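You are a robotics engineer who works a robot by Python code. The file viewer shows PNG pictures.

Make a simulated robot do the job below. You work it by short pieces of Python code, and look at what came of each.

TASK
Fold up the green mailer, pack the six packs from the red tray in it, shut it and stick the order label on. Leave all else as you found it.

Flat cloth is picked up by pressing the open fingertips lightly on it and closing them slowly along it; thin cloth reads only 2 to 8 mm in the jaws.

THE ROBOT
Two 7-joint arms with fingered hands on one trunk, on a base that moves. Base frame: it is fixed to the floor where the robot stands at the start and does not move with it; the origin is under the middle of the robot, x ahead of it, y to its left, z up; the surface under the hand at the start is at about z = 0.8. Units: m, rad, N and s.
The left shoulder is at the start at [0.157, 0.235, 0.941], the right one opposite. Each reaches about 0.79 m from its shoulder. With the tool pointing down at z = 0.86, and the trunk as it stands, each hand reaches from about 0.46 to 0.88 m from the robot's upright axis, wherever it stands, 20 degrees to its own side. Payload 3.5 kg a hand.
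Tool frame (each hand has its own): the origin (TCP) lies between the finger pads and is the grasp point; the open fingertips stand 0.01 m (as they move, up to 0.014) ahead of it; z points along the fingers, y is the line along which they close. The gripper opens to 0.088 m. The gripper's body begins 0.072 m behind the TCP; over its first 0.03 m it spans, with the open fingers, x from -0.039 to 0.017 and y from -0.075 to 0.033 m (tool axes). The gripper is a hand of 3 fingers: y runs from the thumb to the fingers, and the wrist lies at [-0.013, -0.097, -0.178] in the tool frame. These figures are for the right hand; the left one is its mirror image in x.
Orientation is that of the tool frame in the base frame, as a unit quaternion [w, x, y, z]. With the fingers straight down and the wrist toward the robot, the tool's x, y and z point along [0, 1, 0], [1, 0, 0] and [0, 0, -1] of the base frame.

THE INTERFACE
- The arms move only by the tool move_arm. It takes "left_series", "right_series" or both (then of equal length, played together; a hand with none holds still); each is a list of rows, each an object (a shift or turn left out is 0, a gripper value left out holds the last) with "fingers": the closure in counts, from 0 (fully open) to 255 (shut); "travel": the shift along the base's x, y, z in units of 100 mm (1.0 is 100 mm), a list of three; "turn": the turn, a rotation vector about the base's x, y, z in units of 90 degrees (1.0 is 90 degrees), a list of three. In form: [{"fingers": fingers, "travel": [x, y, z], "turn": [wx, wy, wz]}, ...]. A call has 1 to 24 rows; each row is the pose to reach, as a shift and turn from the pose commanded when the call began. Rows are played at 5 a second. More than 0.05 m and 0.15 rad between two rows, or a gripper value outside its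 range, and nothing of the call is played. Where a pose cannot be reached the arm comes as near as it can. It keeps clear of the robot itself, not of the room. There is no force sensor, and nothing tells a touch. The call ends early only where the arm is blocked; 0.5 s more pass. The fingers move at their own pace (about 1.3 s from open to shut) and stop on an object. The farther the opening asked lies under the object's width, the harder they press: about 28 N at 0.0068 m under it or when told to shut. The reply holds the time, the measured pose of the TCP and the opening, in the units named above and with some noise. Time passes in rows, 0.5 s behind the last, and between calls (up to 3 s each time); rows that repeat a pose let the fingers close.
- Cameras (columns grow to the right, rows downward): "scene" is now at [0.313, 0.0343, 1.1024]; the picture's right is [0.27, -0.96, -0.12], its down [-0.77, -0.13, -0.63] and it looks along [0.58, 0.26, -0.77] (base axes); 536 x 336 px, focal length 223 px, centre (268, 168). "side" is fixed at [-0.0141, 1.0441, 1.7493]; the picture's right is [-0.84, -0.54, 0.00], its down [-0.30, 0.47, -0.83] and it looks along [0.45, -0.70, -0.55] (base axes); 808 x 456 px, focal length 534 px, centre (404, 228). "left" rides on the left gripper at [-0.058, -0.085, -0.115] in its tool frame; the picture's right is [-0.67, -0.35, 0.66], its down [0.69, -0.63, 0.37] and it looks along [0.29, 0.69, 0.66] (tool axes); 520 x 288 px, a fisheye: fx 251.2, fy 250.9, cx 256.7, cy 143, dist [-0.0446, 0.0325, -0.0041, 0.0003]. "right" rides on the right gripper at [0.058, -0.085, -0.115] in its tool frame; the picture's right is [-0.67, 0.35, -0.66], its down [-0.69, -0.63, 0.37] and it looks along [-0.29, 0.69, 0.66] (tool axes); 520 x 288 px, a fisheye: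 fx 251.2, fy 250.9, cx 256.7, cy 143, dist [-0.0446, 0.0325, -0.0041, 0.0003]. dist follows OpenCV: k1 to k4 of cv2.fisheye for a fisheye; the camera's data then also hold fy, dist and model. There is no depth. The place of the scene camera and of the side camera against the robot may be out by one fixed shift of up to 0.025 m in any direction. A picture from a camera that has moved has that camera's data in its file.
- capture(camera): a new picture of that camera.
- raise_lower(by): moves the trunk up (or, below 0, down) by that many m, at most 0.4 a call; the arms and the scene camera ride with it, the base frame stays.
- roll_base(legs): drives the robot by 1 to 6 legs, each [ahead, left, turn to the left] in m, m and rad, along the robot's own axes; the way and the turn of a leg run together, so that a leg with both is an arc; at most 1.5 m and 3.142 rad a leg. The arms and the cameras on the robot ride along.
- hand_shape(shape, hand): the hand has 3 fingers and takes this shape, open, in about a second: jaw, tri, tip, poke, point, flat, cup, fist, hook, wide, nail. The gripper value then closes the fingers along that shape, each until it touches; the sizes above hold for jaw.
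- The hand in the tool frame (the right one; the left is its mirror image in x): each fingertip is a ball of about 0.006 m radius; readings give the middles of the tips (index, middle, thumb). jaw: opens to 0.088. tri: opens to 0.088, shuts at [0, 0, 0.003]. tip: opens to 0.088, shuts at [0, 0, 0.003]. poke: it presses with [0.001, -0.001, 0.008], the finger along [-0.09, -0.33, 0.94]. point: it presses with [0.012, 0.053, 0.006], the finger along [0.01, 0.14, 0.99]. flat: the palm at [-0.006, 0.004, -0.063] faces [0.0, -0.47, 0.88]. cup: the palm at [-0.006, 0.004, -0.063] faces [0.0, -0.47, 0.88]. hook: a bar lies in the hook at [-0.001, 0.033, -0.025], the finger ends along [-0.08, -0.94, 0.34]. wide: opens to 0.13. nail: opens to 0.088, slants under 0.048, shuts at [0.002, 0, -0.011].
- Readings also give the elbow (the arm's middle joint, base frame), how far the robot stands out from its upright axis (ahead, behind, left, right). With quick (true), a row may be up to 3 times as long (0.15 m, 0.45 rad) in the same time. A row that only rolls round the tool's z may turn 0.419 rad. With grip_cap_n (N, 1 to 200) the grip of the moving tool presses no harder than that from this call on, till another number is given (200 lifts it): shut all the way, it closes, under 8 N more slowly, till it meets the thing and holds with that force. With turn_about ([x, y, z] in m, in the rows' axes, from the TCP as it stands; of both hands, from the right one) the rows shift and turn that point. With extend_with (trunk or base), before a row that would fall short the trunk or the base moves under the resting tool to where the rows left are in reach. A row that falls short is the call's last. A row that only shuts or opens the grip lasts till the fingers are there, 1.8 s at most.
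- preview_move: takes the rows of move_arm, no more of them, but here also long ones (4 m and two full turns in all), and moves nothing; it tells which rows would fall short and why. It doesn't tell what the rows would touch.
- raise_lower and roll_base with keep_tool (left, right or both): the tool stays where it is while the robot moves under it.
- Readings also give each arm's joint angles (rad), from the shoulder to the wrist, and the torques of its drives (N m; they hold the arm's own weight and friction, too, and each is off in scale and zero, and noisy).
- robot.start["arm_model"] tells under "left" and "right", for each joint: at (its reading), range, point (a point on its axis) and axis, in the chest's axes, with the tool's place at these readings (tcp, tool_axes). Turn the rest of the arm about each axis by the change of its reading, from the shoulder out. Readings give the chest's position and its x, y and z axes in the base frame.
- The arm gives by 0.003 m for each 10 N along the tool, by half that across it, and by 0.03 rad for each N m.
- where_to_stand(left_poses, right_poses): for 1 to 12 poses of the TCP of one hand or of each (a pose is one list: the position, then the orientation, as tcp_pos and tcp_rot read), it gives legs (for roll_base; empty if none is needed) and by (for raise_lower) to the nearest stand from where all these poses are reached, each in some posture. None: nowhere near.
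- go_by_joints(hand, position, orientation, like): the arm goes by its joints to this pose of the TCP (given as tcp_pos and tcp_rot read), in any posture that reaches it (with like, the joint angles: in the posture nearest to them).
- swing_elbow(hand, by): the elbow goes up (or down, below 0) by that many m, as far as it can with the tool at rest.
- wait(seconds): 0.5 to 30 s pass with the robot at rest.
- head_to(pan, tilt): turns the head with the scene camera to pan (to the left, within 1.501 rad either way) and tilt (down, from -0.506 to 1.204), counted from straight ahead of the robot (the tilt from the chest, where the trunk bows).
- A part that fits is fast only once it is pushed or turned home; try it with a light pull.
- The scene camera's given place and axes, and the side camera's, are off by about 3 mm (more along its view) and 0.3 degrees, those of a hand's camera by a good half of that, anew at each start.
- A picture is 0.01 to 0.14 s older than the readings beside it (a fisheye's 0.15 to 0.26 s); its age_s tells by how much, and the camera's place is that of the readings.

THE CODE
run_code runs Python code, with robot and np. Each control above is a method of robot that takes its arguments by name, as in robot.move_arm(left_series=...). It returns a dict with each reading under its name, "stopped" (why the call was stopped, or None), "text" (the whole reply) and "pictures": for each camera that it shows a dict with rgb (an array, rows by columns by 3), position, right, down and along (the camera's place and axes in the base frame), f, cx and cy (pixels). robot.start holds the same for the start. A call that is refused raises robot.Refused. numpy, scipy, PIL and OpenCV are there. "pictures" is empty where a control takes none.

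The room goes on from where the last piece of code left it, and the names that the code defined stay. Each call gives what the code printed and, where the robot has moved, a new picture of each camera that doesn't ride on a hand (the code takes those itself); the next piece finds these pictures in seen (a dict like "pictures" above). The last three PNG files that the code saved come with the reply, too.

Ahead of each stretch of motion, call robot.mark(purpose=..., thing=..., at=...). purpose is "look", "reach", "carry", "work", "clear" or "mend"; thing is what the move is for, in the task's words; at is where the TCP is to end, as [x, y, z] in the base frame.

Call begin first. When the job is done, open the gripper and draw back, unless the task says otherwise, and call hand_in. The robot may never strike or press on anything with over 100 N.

Request:
begin()

```text
The code runs in /workdir/runs/start0.
time_s: 0.0
left_tcp_pos: [0.4843, 0.3178, 1.0121]
left_tcp_rot: [-0.001, 0.707, 0.707, 0.0]
left_grip_width: 0.0875
left_shape: jaw
left_fingertips: [[-0.0049, 0.0496, 0.0021], [0.0091, 0.0502, 0.0027], [-0.0001, -0.0496, 0.0004]]
left_joint angles: [1.524, 1.815, -0.264, 2.065, 2.419, -2.056, 1.491]
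left_joint torques: [5.82, 4.95, 3.88, -2.13, -0.24, 0.1, 0.06]
left_elbow: [0.2301, 0.5128, 1.0329]
right_tcp_pos: [0.5458, -0.1242, 1.0291]
right_tcp_rot: [-0.001, 0.708, 0.707, -0.001]
right_grip_width: 0.0873
right_shape: jaw
right_fingertips: [[0.0048, 0.0492, 0.0017], [-0.009, 0.05, 0.0035], [-0.0001, -0.0504, 0.0011]]
right_joint angles: [2.637, 1.246, -1.461, 1.885, -2.075, 1.874, -2.531]
right_joint torques: [9.21, -0.04, 4.14, -3.1, -0.33, -0.35, 0.04]
right_elbow: [0.3381, -0.3964, 1.1327]
trunk travel left (down, up): [-0.05, 0.405]
robot x, y, heading: [0.0009, -0.0011, 0.0]
stands out: [0.61, 0.247, 0.581, 0.456]
chest position: [0.101, 0.0002, 0.9467]
chest axes: [[0.908, -0.0003, -0.4189], [0.0, 1.0, -0.0007], [0.4189, 0.0006, 0.908]]
head pan, tilt: [0.298, 0.471]
at 0 s; pictures: scene, side
```

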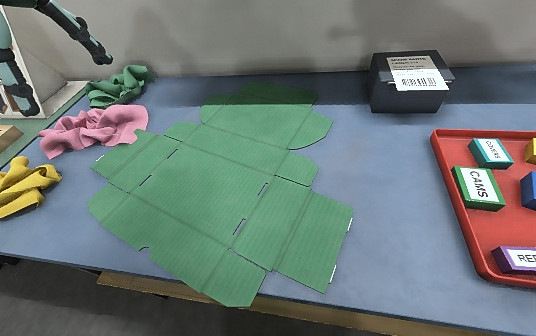

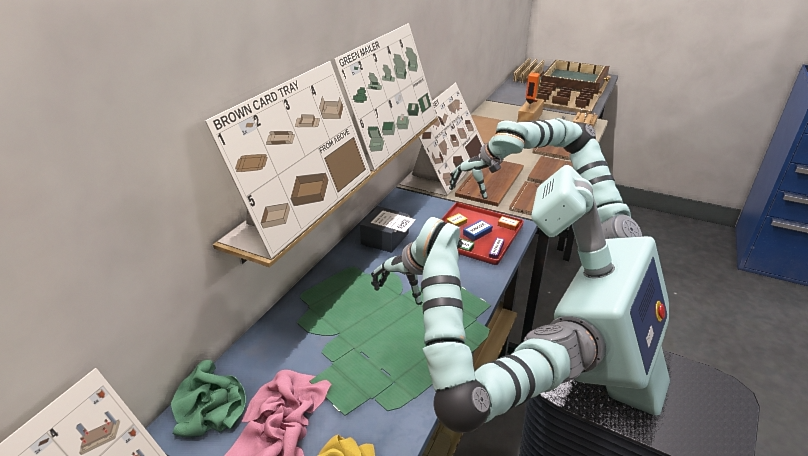

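```python
import numpy as np, cv2, os
from PIL import Image
print(robot.start.keys())
print(robot.start['text'][:3000])
for k,v in robot.start['pictures'].items():
    print(k,{kk:(vv if kk!='rgb' else vv.shape) for kk,vv in v.items()})
print(robot.start['arm_model'])
def up(rgb,name,s=3,box=None):
    im=Image.fromarray(np.asarray(rgb).astype(np.uint8))
    if box: im=im.crop(box)
    im=im.resize((int(im.width*s),int(im.height*s)),Image.LANCZOS); im.save(name)
up(robot.start['pictures']['scene']['rgb'],'a.png',3)
up(robot.start['pictures']['side']['rgb'],'b.png',6,(320,10,480,180))
print([m for m in dir(robot) if not m.startswith('_')])
```

```text
dict_keys(['stopped', 'text', 'time_s', 'left_tcp_pos', 'left_tcp_rot', 'left_grip_width', 'left_shape', 'left_fingertips', 'left_joint angles', 'left_joint torques', 'left_elbow', 'right_tcp_pos', 'right_tcp_rot', 'right_grip_width', 'right_shape', 'right_fingertips', 'right_joint angles', 'right_joint torques', 'right_elbow', 'trunk travel left (down, up)', 'robot x, y, heading', 'stands out', 'chest position', 'chest axes', 'head pan, tilt', 'pictures', 'arm_model'])
time_s: 0.0
left_tcp_pos: [0.4843, 0.3178, 1.0121]
left_tcp_rot: [-0.001, 0.707, 0.707, 0.0]
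left_grip_width: 0.0875
left_shape: jaw
left_fingertips: [[-0.0049, 0.0496, 0.0021], [0.0091, 0.0502, 0.0027], [-0.0001, -0.0496, 0.0004]]
left_joint angles: [1.524, 1.815, -0.264, 2.065, 2.419, -2.056, 1.491]
left_joint torques: [5.82, 4.95, 3.88, -2.13, -0.24, 0.1, 0.06]
left_elbow: [0.2301, 0.5128, 1.0329]
right_tcp_pos: [0.5458, -0.1242, 1.0291]
right_tcp_rot: [-0.001, 0.708, 0.707, -0.001]
right_grip_width: 0.0873
right_shape: jaw
right_fingertips: [[0.0048, 0.0492, 0.0017], [-0.009, 0.05, 0.0035], [-0.0001, -0.0504, 0.0011]]
right_joint angles: [2.637, 1.246, -1.461, 1.885, -2.075, 1.874, -2.531]
right_joint torques: [9.21, -0.04, 4.14, -3.1, -0.33, -0.35, 0.04]
right_elbow: [0.3381, -0.3964, 1.1327]
trunk travel left (down, up): [-0.05, 0.405]
robot x, y, heading: [0.0009, -0.0011, 0.0]
stands out: [0.61, 0.247, 0.581, 0.456]
chest position: [0.101, 0.0002, 0.9467]
chest axes: [[0.908, -0.0003, -0.4189], [0.0, 1.0, -0.0007], [0.4189, 0.0006, 0.908]]
head pan, tilt: [0.298, 0.471]
scene {'position': array([0.313 , 0.0343, 1.1024]), 'right': array([ 0.2676, -0.9557, -0.1228]), 'down': array([-0.7676, -0.1344, -0.6267]), 'along': array([ 0.5824,  0.2619, -0.7695]), 'f': 222.7, 'cx': 268.0, 'cy': 168.0, 'age_s': 0.032, 'rgb': (336, 536, 3)}
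right {'position': array([ 0.4611, -0.065 ,  1.1441]), 'right': array([ 0.3467, -0.6707,  0.6557]), 'down': array([-0.6318, -0.6837, -0.3653]), 'along': array([ 0.6933, -0.2876, -0.6608]), 'f': 251.2, 'cx': 256.7, 'cy': 143.0, 'fy': 250.9, 'dist': array([-0.0446,  0.0325, -0.0041,  0.0003]), 'model': 'fisheye', 'age_s': 0.224, 'rgb': (288, 520, 3)}
left {'position': array([0.3992, 0.2604, 1.127 ]), 'right': array([-0.35  , -0.6701, -0.6545]), 'down': array([-0.6305,  0.6853, -0.3644]), 'along': array([ 0.6927,  0.2851, -0.6624]), 'f': 251.2, 'cx': 256.7, 'cy': 143.0, 'fy': 250.9, 'dist': array([-0.0446,  0.0325, -0.0041,  0.0003]), 'model': 'fisheye', 'age_s': 0.188, 'rgb': (288, 520, 3)}
side {'position': array([-0.0141,  1.0441,  1.7493]), 'right': array([-0.8408, -0.5414,  0.    ]), 'down': array([-0.3001,  0.4661, -0.8323]), 'along': array([ 0.4506, -0.6997, -0.5544]), 'f': 534.2, 'cx': 404.0, 'cy': 228.0, 'age_s': 0.112, 'rgb': (456, 808, 3)}
{'left': {'at': [1.52367, 1.81567, -0.26285, 2.06525, 2.41955, -2.056, 1.48999], 'range': [[-1.15192, 2.96706], [-0.40143, 2.56563], [-2.56563, 2.56563], [0.03491, 2.51327], [-2.86234, 2.86234], [-2.86234, 2.86234], [-3.00197, 3.00197]], 'point': [[0.0352, 0.1723, -0.0001], [0.055, 0.2341, 0.0182], [0.0598, 0.3203, 0.0447], [0.0797, 0.513, 0.1327], [0.1071, 0.468, 0.2129], [0.1536, 0.3293, 0.341], [0.2021, 0.3294, 0.3152]], 'axis': [[0.0017, -0.9551, -0.2961], [0.0427, -0.2958, 0.9543], [-0.0534, -0.9545, -0.2935], [0.9523, 0.0398, -0.3025], [-0.2391, 0.7132, -0.659], [-0.847, -0.0697, -0.5271], [-0.8828, -0.0015, 0.4698]], 'slides': [False, False, False, False, False, False, False], 'tcp': [0.3165, 0.317, 0.2207], 'tool_axes': [[-0.0008, 1.0, 0.0018], [0.9065, 0.0, 0.4223], [0.4223, 0.002, -0.9065]]}, 'right': {'at': [2.63684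, 1.24582, -1.46102, 1.88461, -2.07537, 1.87413, -2.53125], 'range': [[-1.15192, 2.96706], [-0.40143, 2.56563], [-2.56563, 2.56563], [0.03491, 2.51327], [-2.86234, 2.86234], [-2.86234, 2.86234], [-3.00197, 3.00197]], 'point': [[0.0353, -0.1737, -0.0003], [0.0448, -0.2301, 0.0354], [0.07, -0.2864, 0.1013], [0.1374, -0.3954, 0.2712], [0.1651, -0.3202, 0.3238], [0.2022, -0.1386, 0.3826], [0.2507, -0.1386, 0.3567]], 'axis': [[-0.0011, -0.9555, 0.2949], [0.8775, -0.1424, -0.458], [0.2797, -0.6239, 0.7298], [-0.9149, 0.0574, 0.3997], [0.1907, 0.9339, 0.3024], [0.2086, 0.7106, -0.672], [0.8825, 0.0001, -0.4702]], 'slides': [False, False, False, False, False, False, False], 'tcp': [0.3651, -0.1259, 0.2622], 'tool_axes': [[0.0008, 1.0, 0.0016], [0.9067, -0.0014, 0.4218], [0.4218, 0.0011, -0.9067]]}}
['Refused', 'start']
at 0 s; pictures: a.png, b.png
```

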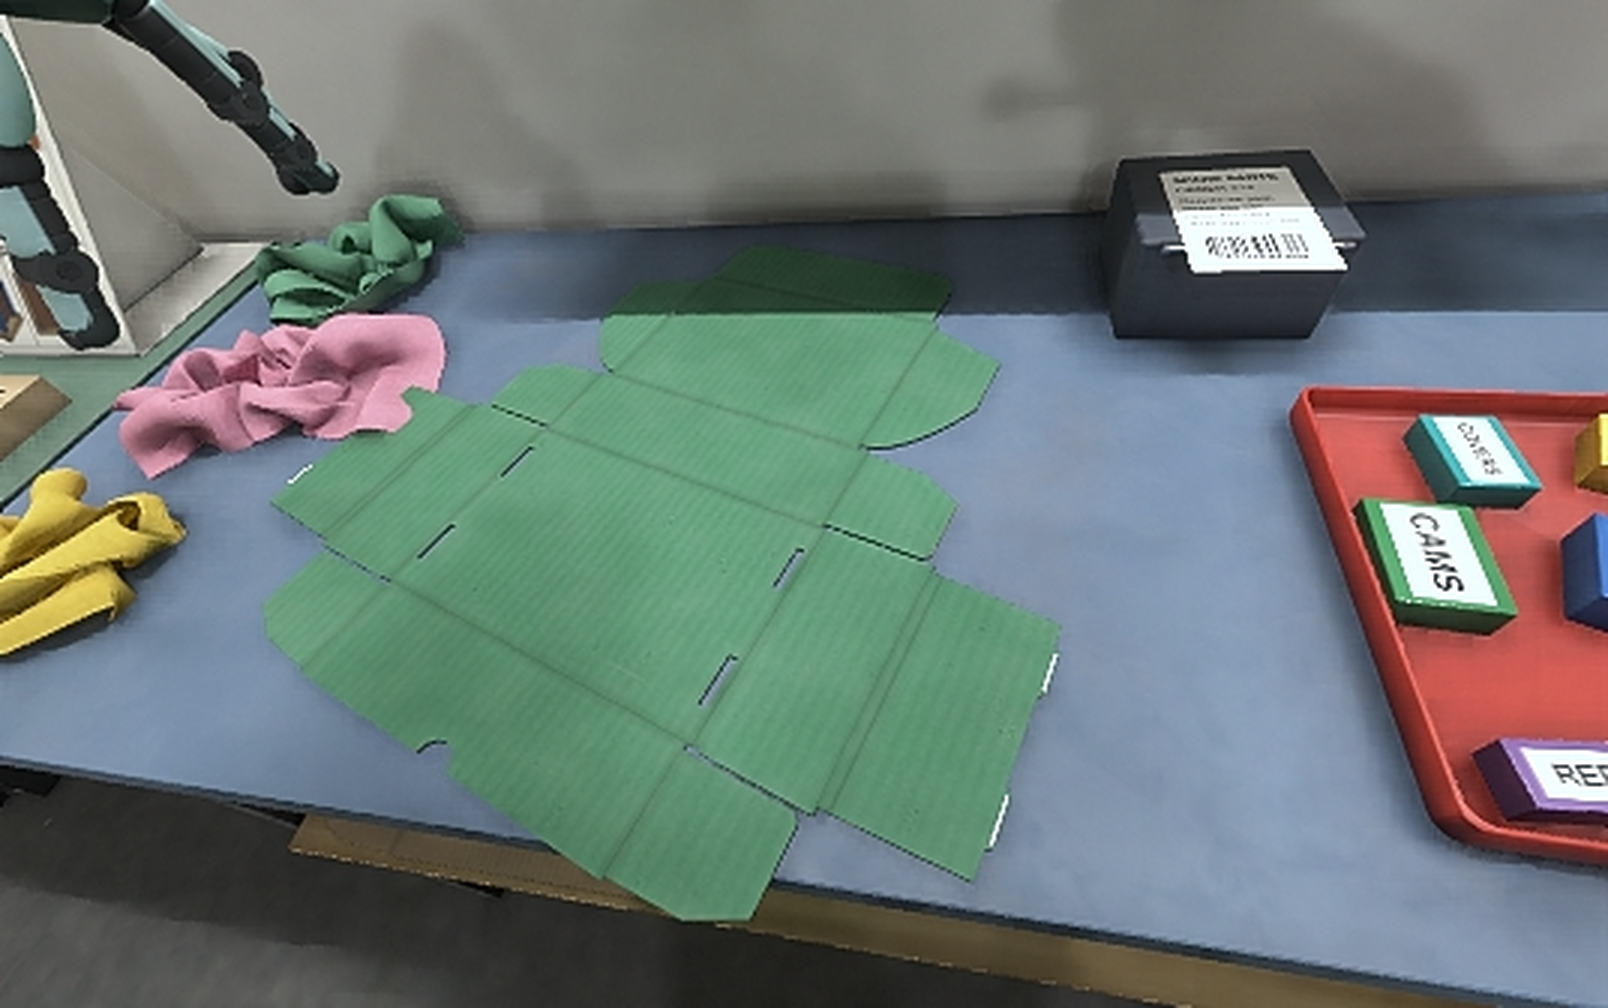

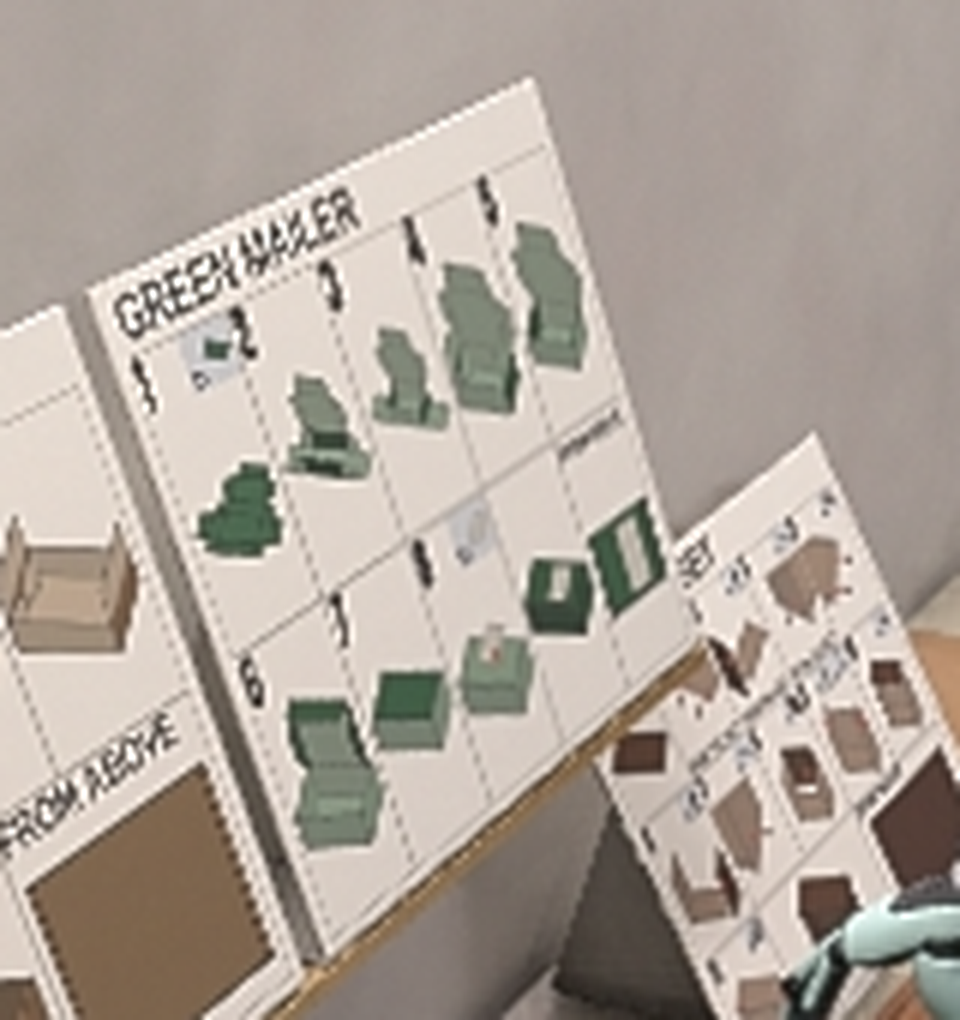

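```python
up(robot.start['pictures']['left']['rgb'],'a.png',3)
up(robot.start['pictures']['right']['rgb'],'b.png',3)
up(robot.start['pictures']['side']['rgb'],'c.png',2)
```

```text
at 0 s; pictures: a.png, b.png, c.png
```

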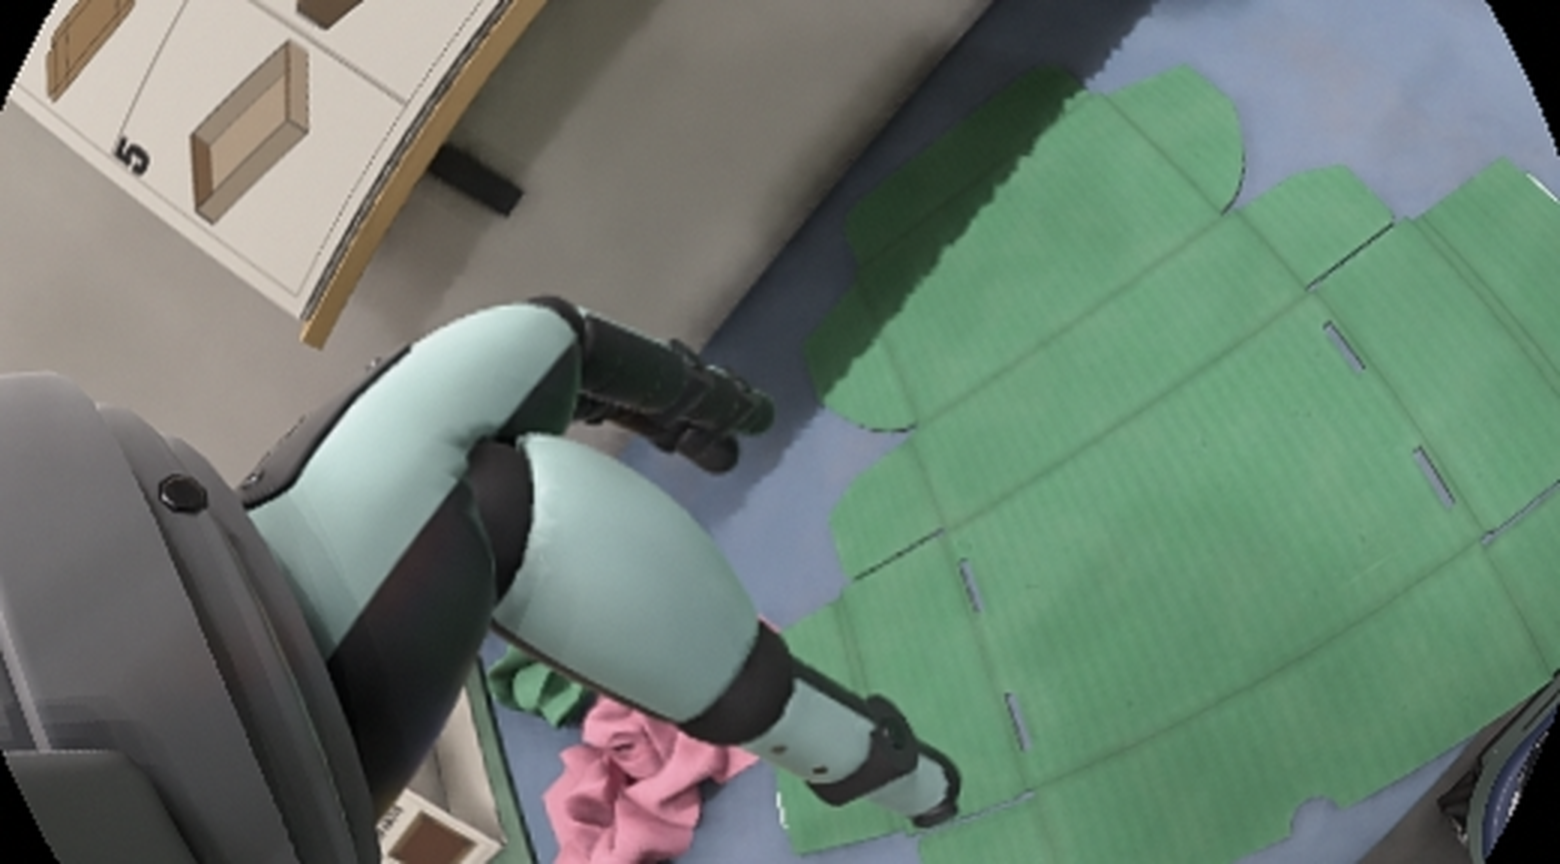

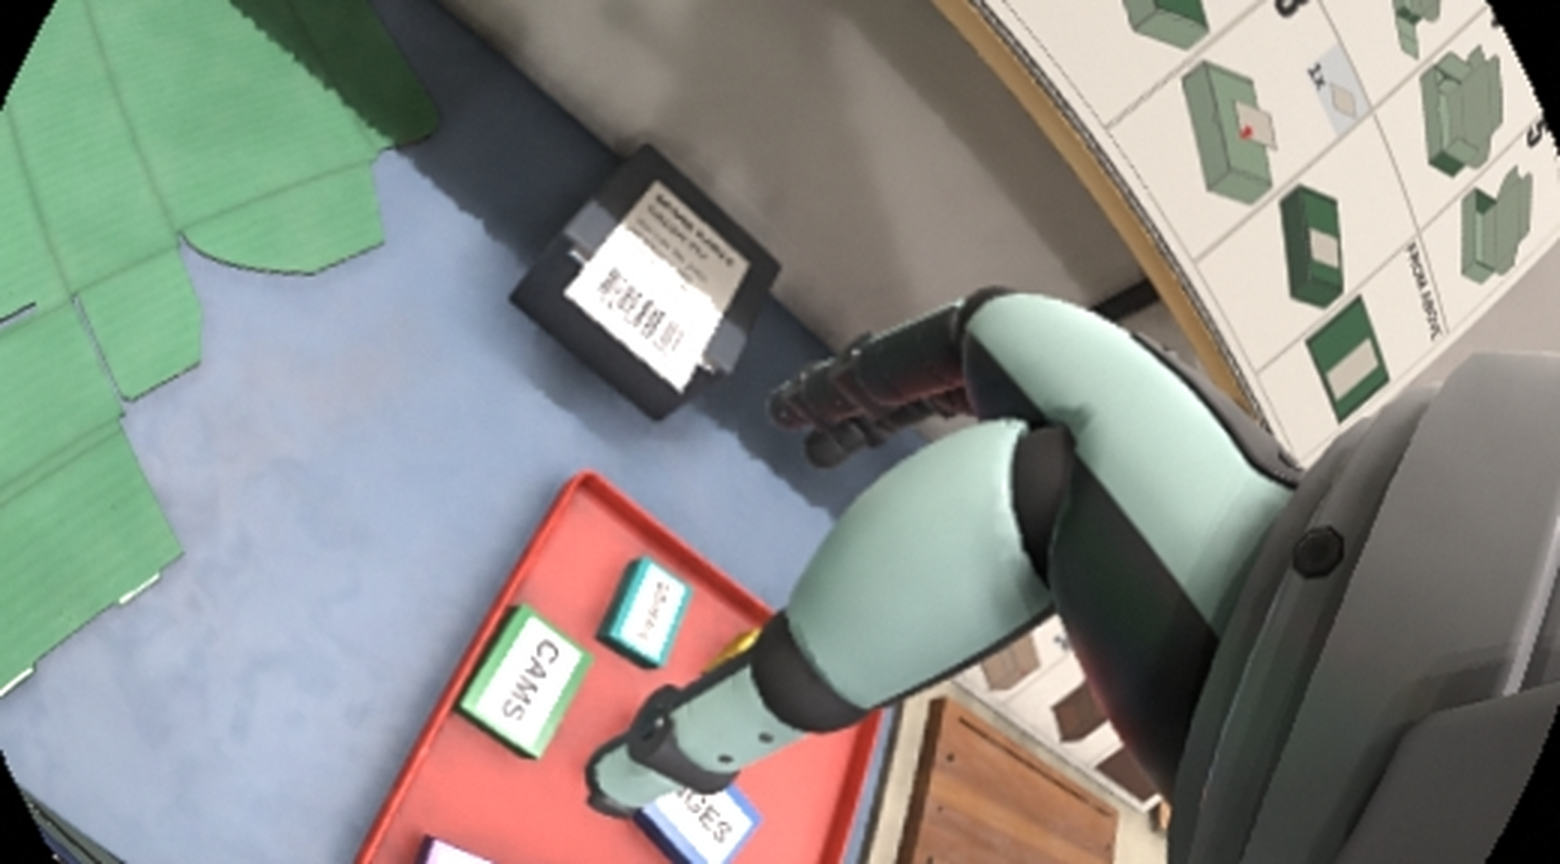

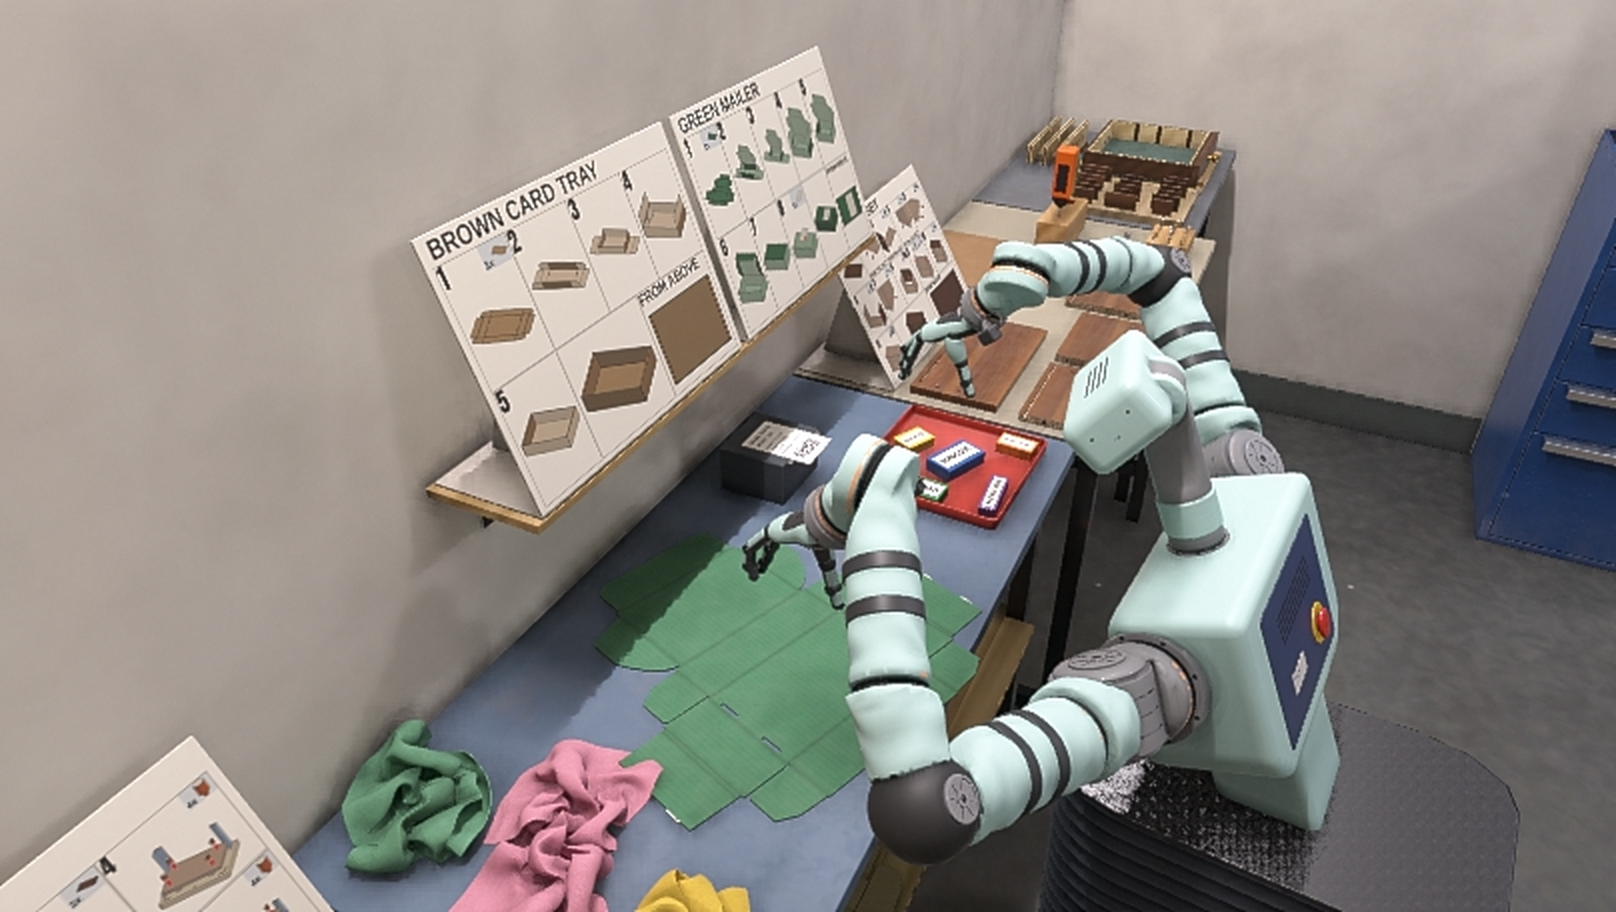

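```python
from scipy.spatial.transform import Rotation as Rot
P0=robot.start['pictures']
def ray(c,u,v):
    if c.get('model')=='fisheye':
        K=np.array([[c['f'],0,c['cx']],[0,c['fy'],c['cy']],[0,0,1.]])
        xd=(u-c['cx'])/c['f']; yd=(v-c['cy'])/c['fy']; td=np.hypot(xd,yd); k=c['dist']; t=td
        for _ in range(20):
            f=t*(1+k[0]*t**2+k[1]*t**4+k[2]*t**6+k[3]*t**8)-td
            t-=f/(1+3*k[0]*t**2+5*k[1]*t**4+7*k[2]*t**6+9*k[3]*t**8)
        s=np.sin(t)/max(td,1e-9)
        d=xd*s*c['right']+yd*s*c['down']+np.cos(t)*c['along']
    else:
        d=(u-c['cx'])/c['f']*c['right']+(v-c['cy'])/c['f']*c['down']+c['along']
    return d/np.linalg.norm(d)
def proj(c,p):
    p=np.asarray(p,float); d=p-c['position']
    x=d@c['right'];y=d@c['down'];z=d@c['along']
    if c.get('model')=='fisheye':
        r=np.hypot(x,y);t=np.arctan2(r,z);k=c['dist']
        td=t*(1+k[0]*t**2+k[1]*t**4+k[2]*t**6+k[3]*t**8); s=td/np.maximum(r,1e-9)
        return np.stack([c['cx']+c['f']*x*s,c['cy']+c['fy']*y*s],-1)
    return np.stack([c['cx']+c['f']*x/z,c['cy']+c['f']*y/z],-1)
def onz(c,u,v,z):
    d=ray(c,u,v); return c['position']+d*(z-c['position'][2])/d[2]
def tri(obs):
    A=np.zeros((3,3));b=np.zeros(3)
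    for c,u,v in obs:
        d=ray(c,u,v);M=np.eye(3)-np.outer(d,d);A+=M;b+=M@c['position']
    p=np.linalg.solve(A,b)
    return p,[float(np.linalg.norm(np.cross(p-c['position'],ray(c,u,v)))) for c,u,v in obs]
np.set_printoptions(precision=4,suppress=True,linewidth=160)
p,e=tri([(P0['side'],805/2,243/2),(P0['right'],1228/3,132/3)]);print(p,e)
robot.mark(purpose='look',thing='green mailer instruction board',at=[0.5458,-0.1242,1.0291])
r=robot.head_to(pan=-0.1,tilt=-0.45)
print(r['text'])
c=robot.capture(camera='scene')['pictures']['scene']
up(c['rgb'],'a.png',3)
```

```text
[ 0.7795 -0.1803  1.1482] [0.0001803937018925882, 0.00018039370189228306]
time_s: 1.6
left_tcp_pos: [0.4839, 0.3176, 1.0122]
left_tcp_rot: [-0.001, 0.707, 0.707, 0.0]
left_grip_width: 0.0875
left_shape: jaw
left_fingertips: [[-0.0049, 0.0496, 0.0021], [0.0091, 0.0502, 0.0027], [-0.0001, -0.0496, 0.0004]]
left_joint angles: [1.525, 1.817, -0.264, 2.065, 2.423, -2.058, 1.491]
left_joint torques: [5.77, 4.87, 3.87, -2.2, -0.24, 0.12, 0.05]
left_elbow: [0.2301, 0.5128, 1.0329]
right_tcp_pos: [0.5456, -0.1244, 1.0292]
right_tcp_rot: [0.0, 0.708, 0.707, -0.002]
right_grip_width: 0.0873
right_shape: jaw
right_fingertips: [[0.0048, 0.0492, 0.0017], [-0.009, 0.05, 0.0035], [-0.0001, -0.0504, 0.0011]]
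right_joint angles: [2.637, 1.246, -1.461, 1.885, -2.075, 1.876, -2.532]
right_joint torques: [9.41, 0.0, 4.21, -3.25, -0.3, -0.34, 0.06]
right_elbow: [0.3381, -0.3964, 1.1327]
trunk travel left (down, up): [-0.05, 0.405]
robot x, y, heading: [0.0009, -0.0011, 0.0]
stands out: [0.61, 0.247, 0.581, 0.456]
chest position: [0.101, 0.0002, 0.9467]
chest axes: [[0.908, -0.0003, -0.4189], [0.0, 1.0, -0.0007], [0.4189, 0.0006, 0.908]]
head pan, tilt: [-0.099, -0.449]
at 2 s; pictures: scene, side, a.png
```

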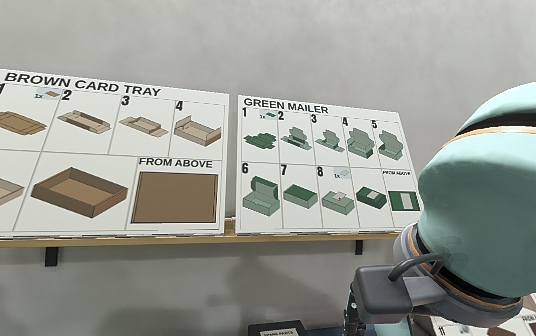

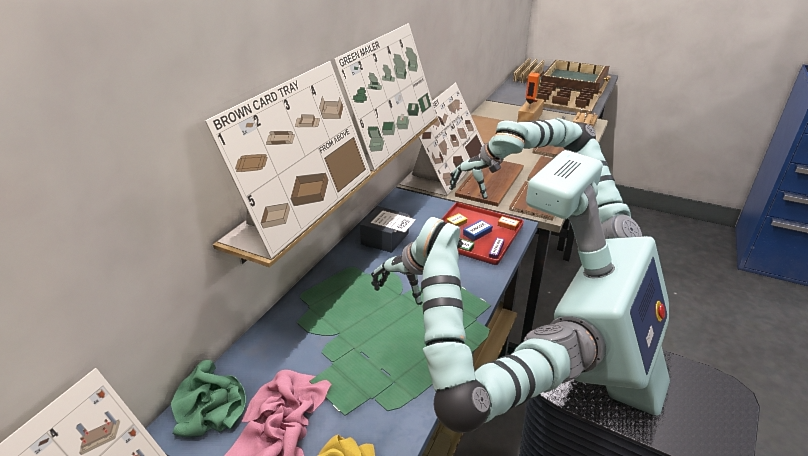

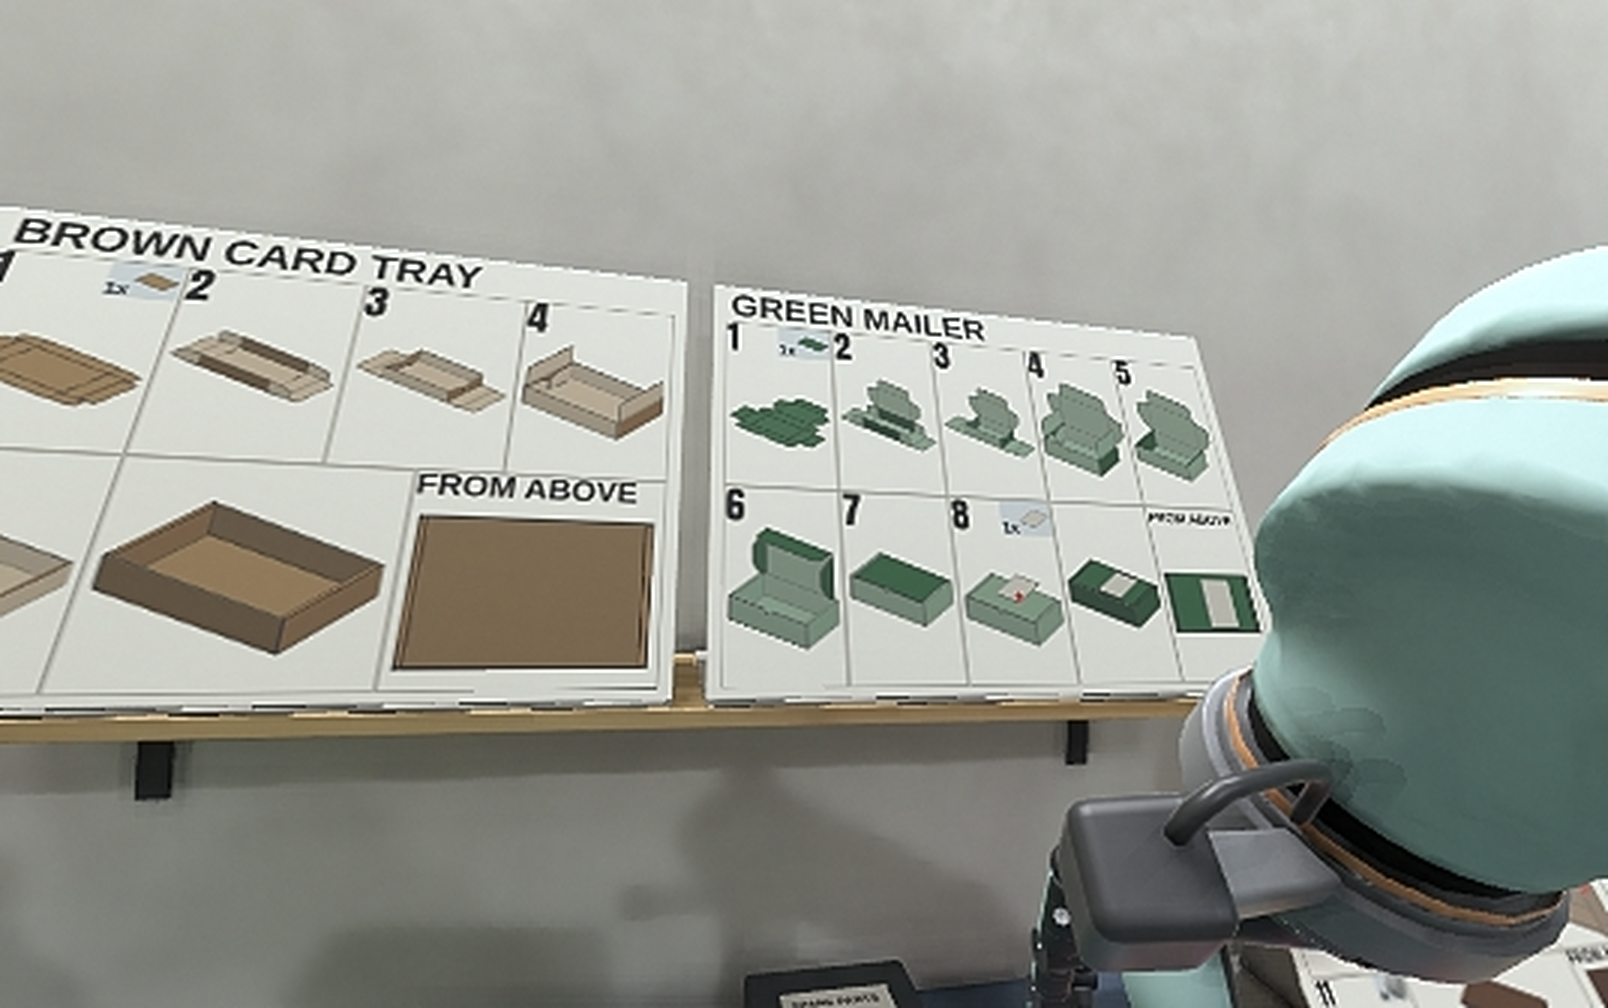

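```python
def avg(cam,n=6):
    cs=[robot.capture(camera=cam)['pictures'][cam] for _ in range(n)]
    c=dict(cs[-1]); c['rgb']=np.mean([np.asarray(x['rgb'],float) for x in cs],0).round().astype(np.uint8)
    for k in ['position','right','down','along']: c[k]=np.mean([x[k] for x in cs],0)
    return c
cB=avg('scene',6)
up(cB['rgb'],'a.png',9,(235,100,425,220))
cR0=avg('right',4); cL0=avg('left',4); cS0=avg('side',4)
up(cR0['rgb'],'b.png',8,(360,0,520,150))
print(robot.capture(camera='scene')['time_s'])
```

```text
Traceback (most recent call last):
  File "code4", line 11, in <module>
    print(robot.capture(camera='scene')['time_s'])
          ~~~~~~~~~~~~~~~~~~~~~~~~~~~~~^^^^^^^^^^
KeyError: 'time_s'
at 2 s; pictures: a.png, b.png
```

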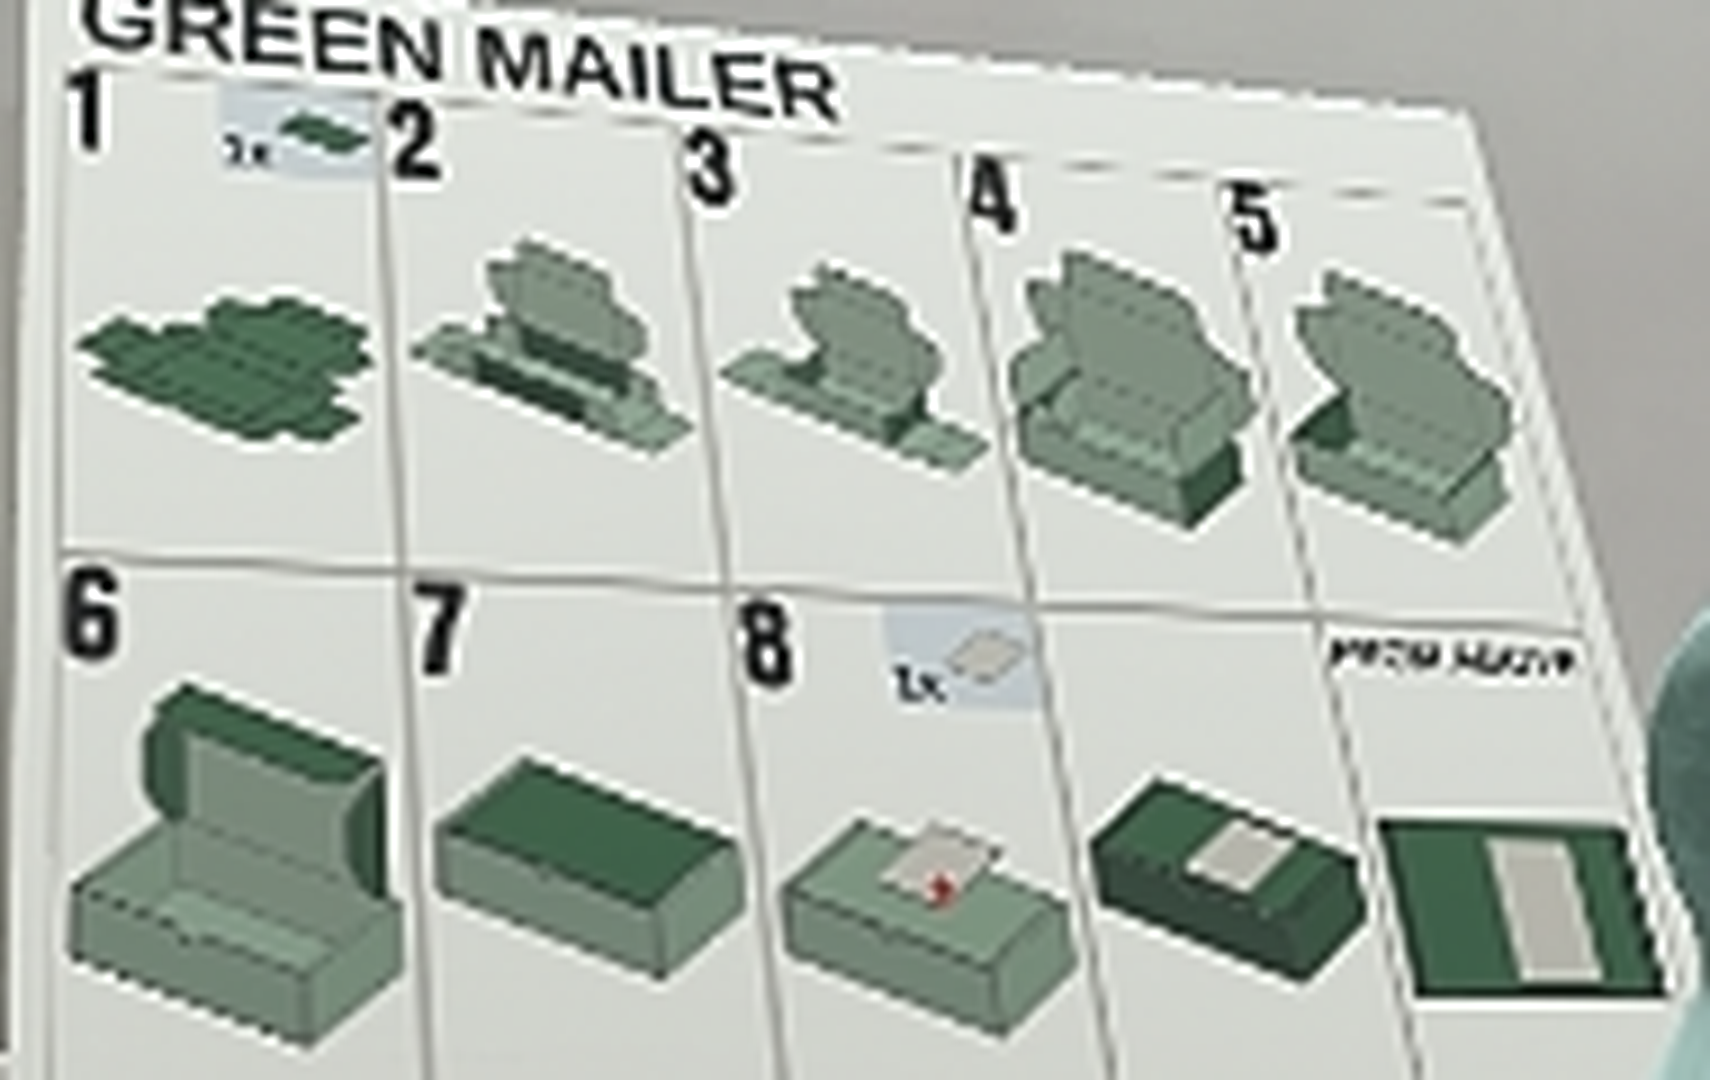

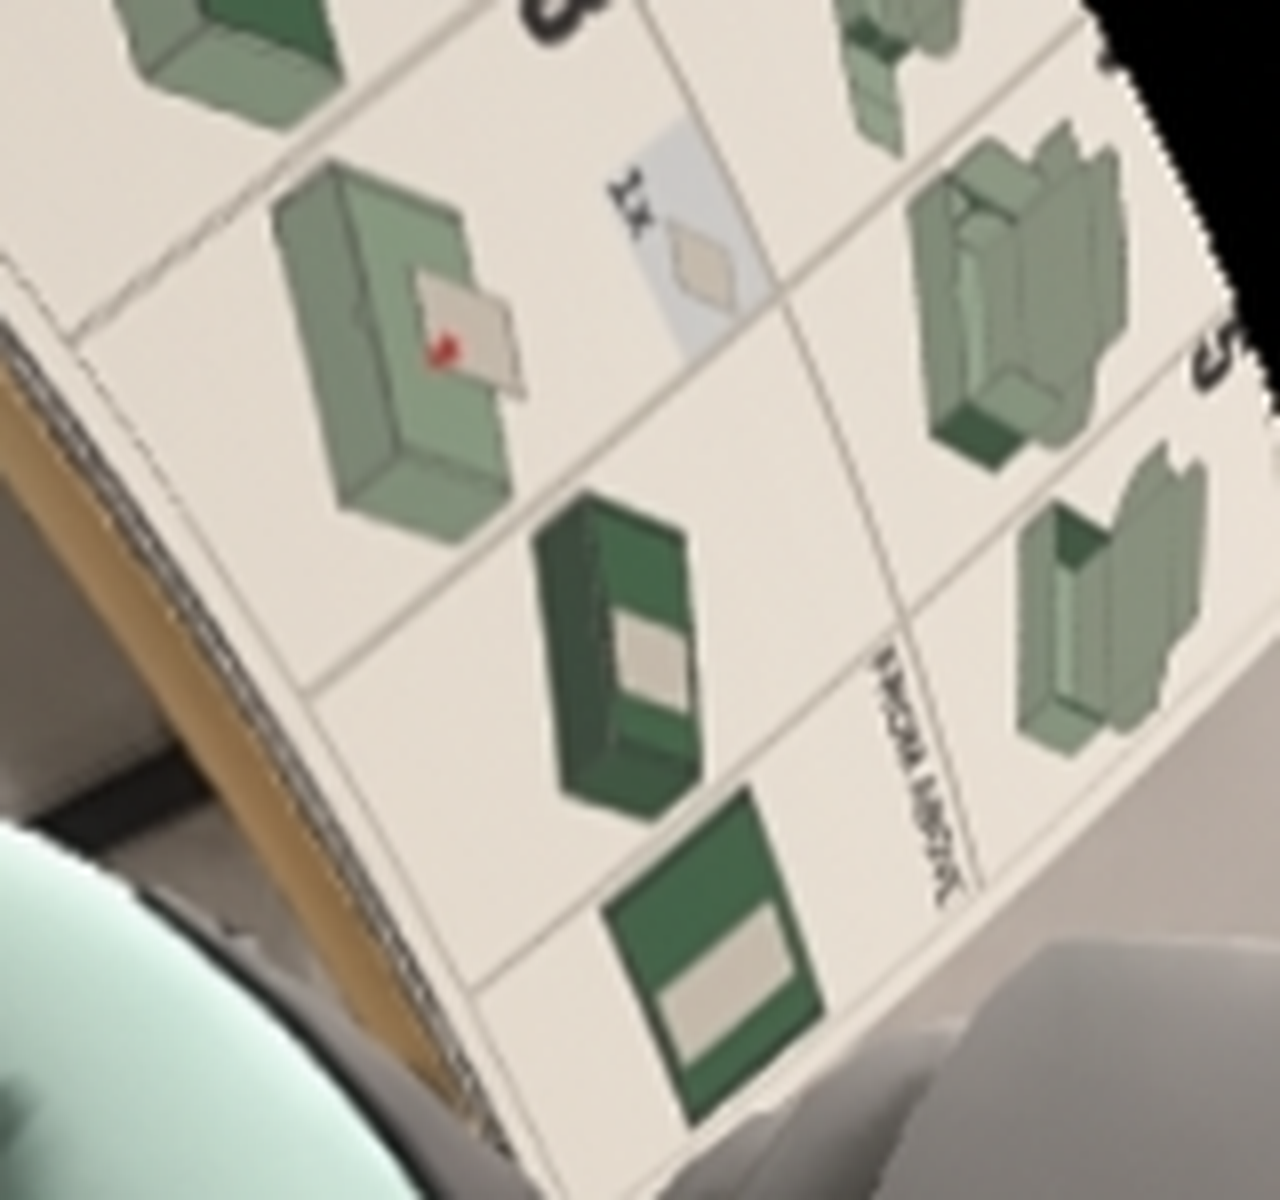

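```python
def rect(c,z,xr=(0.25,0.9),yr=(-0.1,0.5),s=2000):
    xs=np.arange(xr[1],xr[0],-1/s); ys=np.arange(yr[1],yr[0],-1/s)
    X,Y=np.meshgrid(xs,ys,indexing='ij'); P=np.stack([X,Y,np.full_like(X,z)],-1)
    uv=proj(c,P).astype(np.float32)
    return cv2.remap(np.asarray(c['rgb']).astype(np.uint8),uv[...,0]-0.5*HALF,uv[...,1]-0.5*HALF,cv2.INTER_CUBIC)
HALF=1
def grid(im,xr,yr,s,step=0.05):
    im=im.copy()
    for x in np.arange(np.ceil(xr[0]/step)*step,xr[1],step):
        r=int(round((xr[1]-x)*s)); cv2.line(im,(0,r),(12,r),(255,255,0),1); cv2.putText(im,'%.2f'%x,(12,r+4),0,0.4,(255,255,0),1)
        for y in np.arange(np.ceil(yr[0]/step)*step,yr[1],step):
            cc=int(round((yr[1]-y)*s)); cv2.drawMarker(im,(cc,r),(255,255,0),cv2.MARKER_CROSS,7,1)
    for y in np.arange(np.ceil(yr[0]/step)*step,yr[1],step):
        cc=int(round((yr[1]-y)*s)); cv2.putText(im,'%.2f'%y,(cc-15,12),0,0.4,(255,255,0),1)
    return im
def saverect(c,z,name,xr=(0.25,0.9),yr=(-0.15,0.55),s=1800,step=0.05):
    Image.fromarray(grid(rect(c,z,xr,yr,s),xr,yr,s,step)).save(name)
saverect(P0['scene'],0.8,'a.png');saverect(cL0,0.8,'b.png');saverect(cS0,0.8,'c.png')
```

```text
at 2 s; pictures: a.png, b.png, c.png
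```

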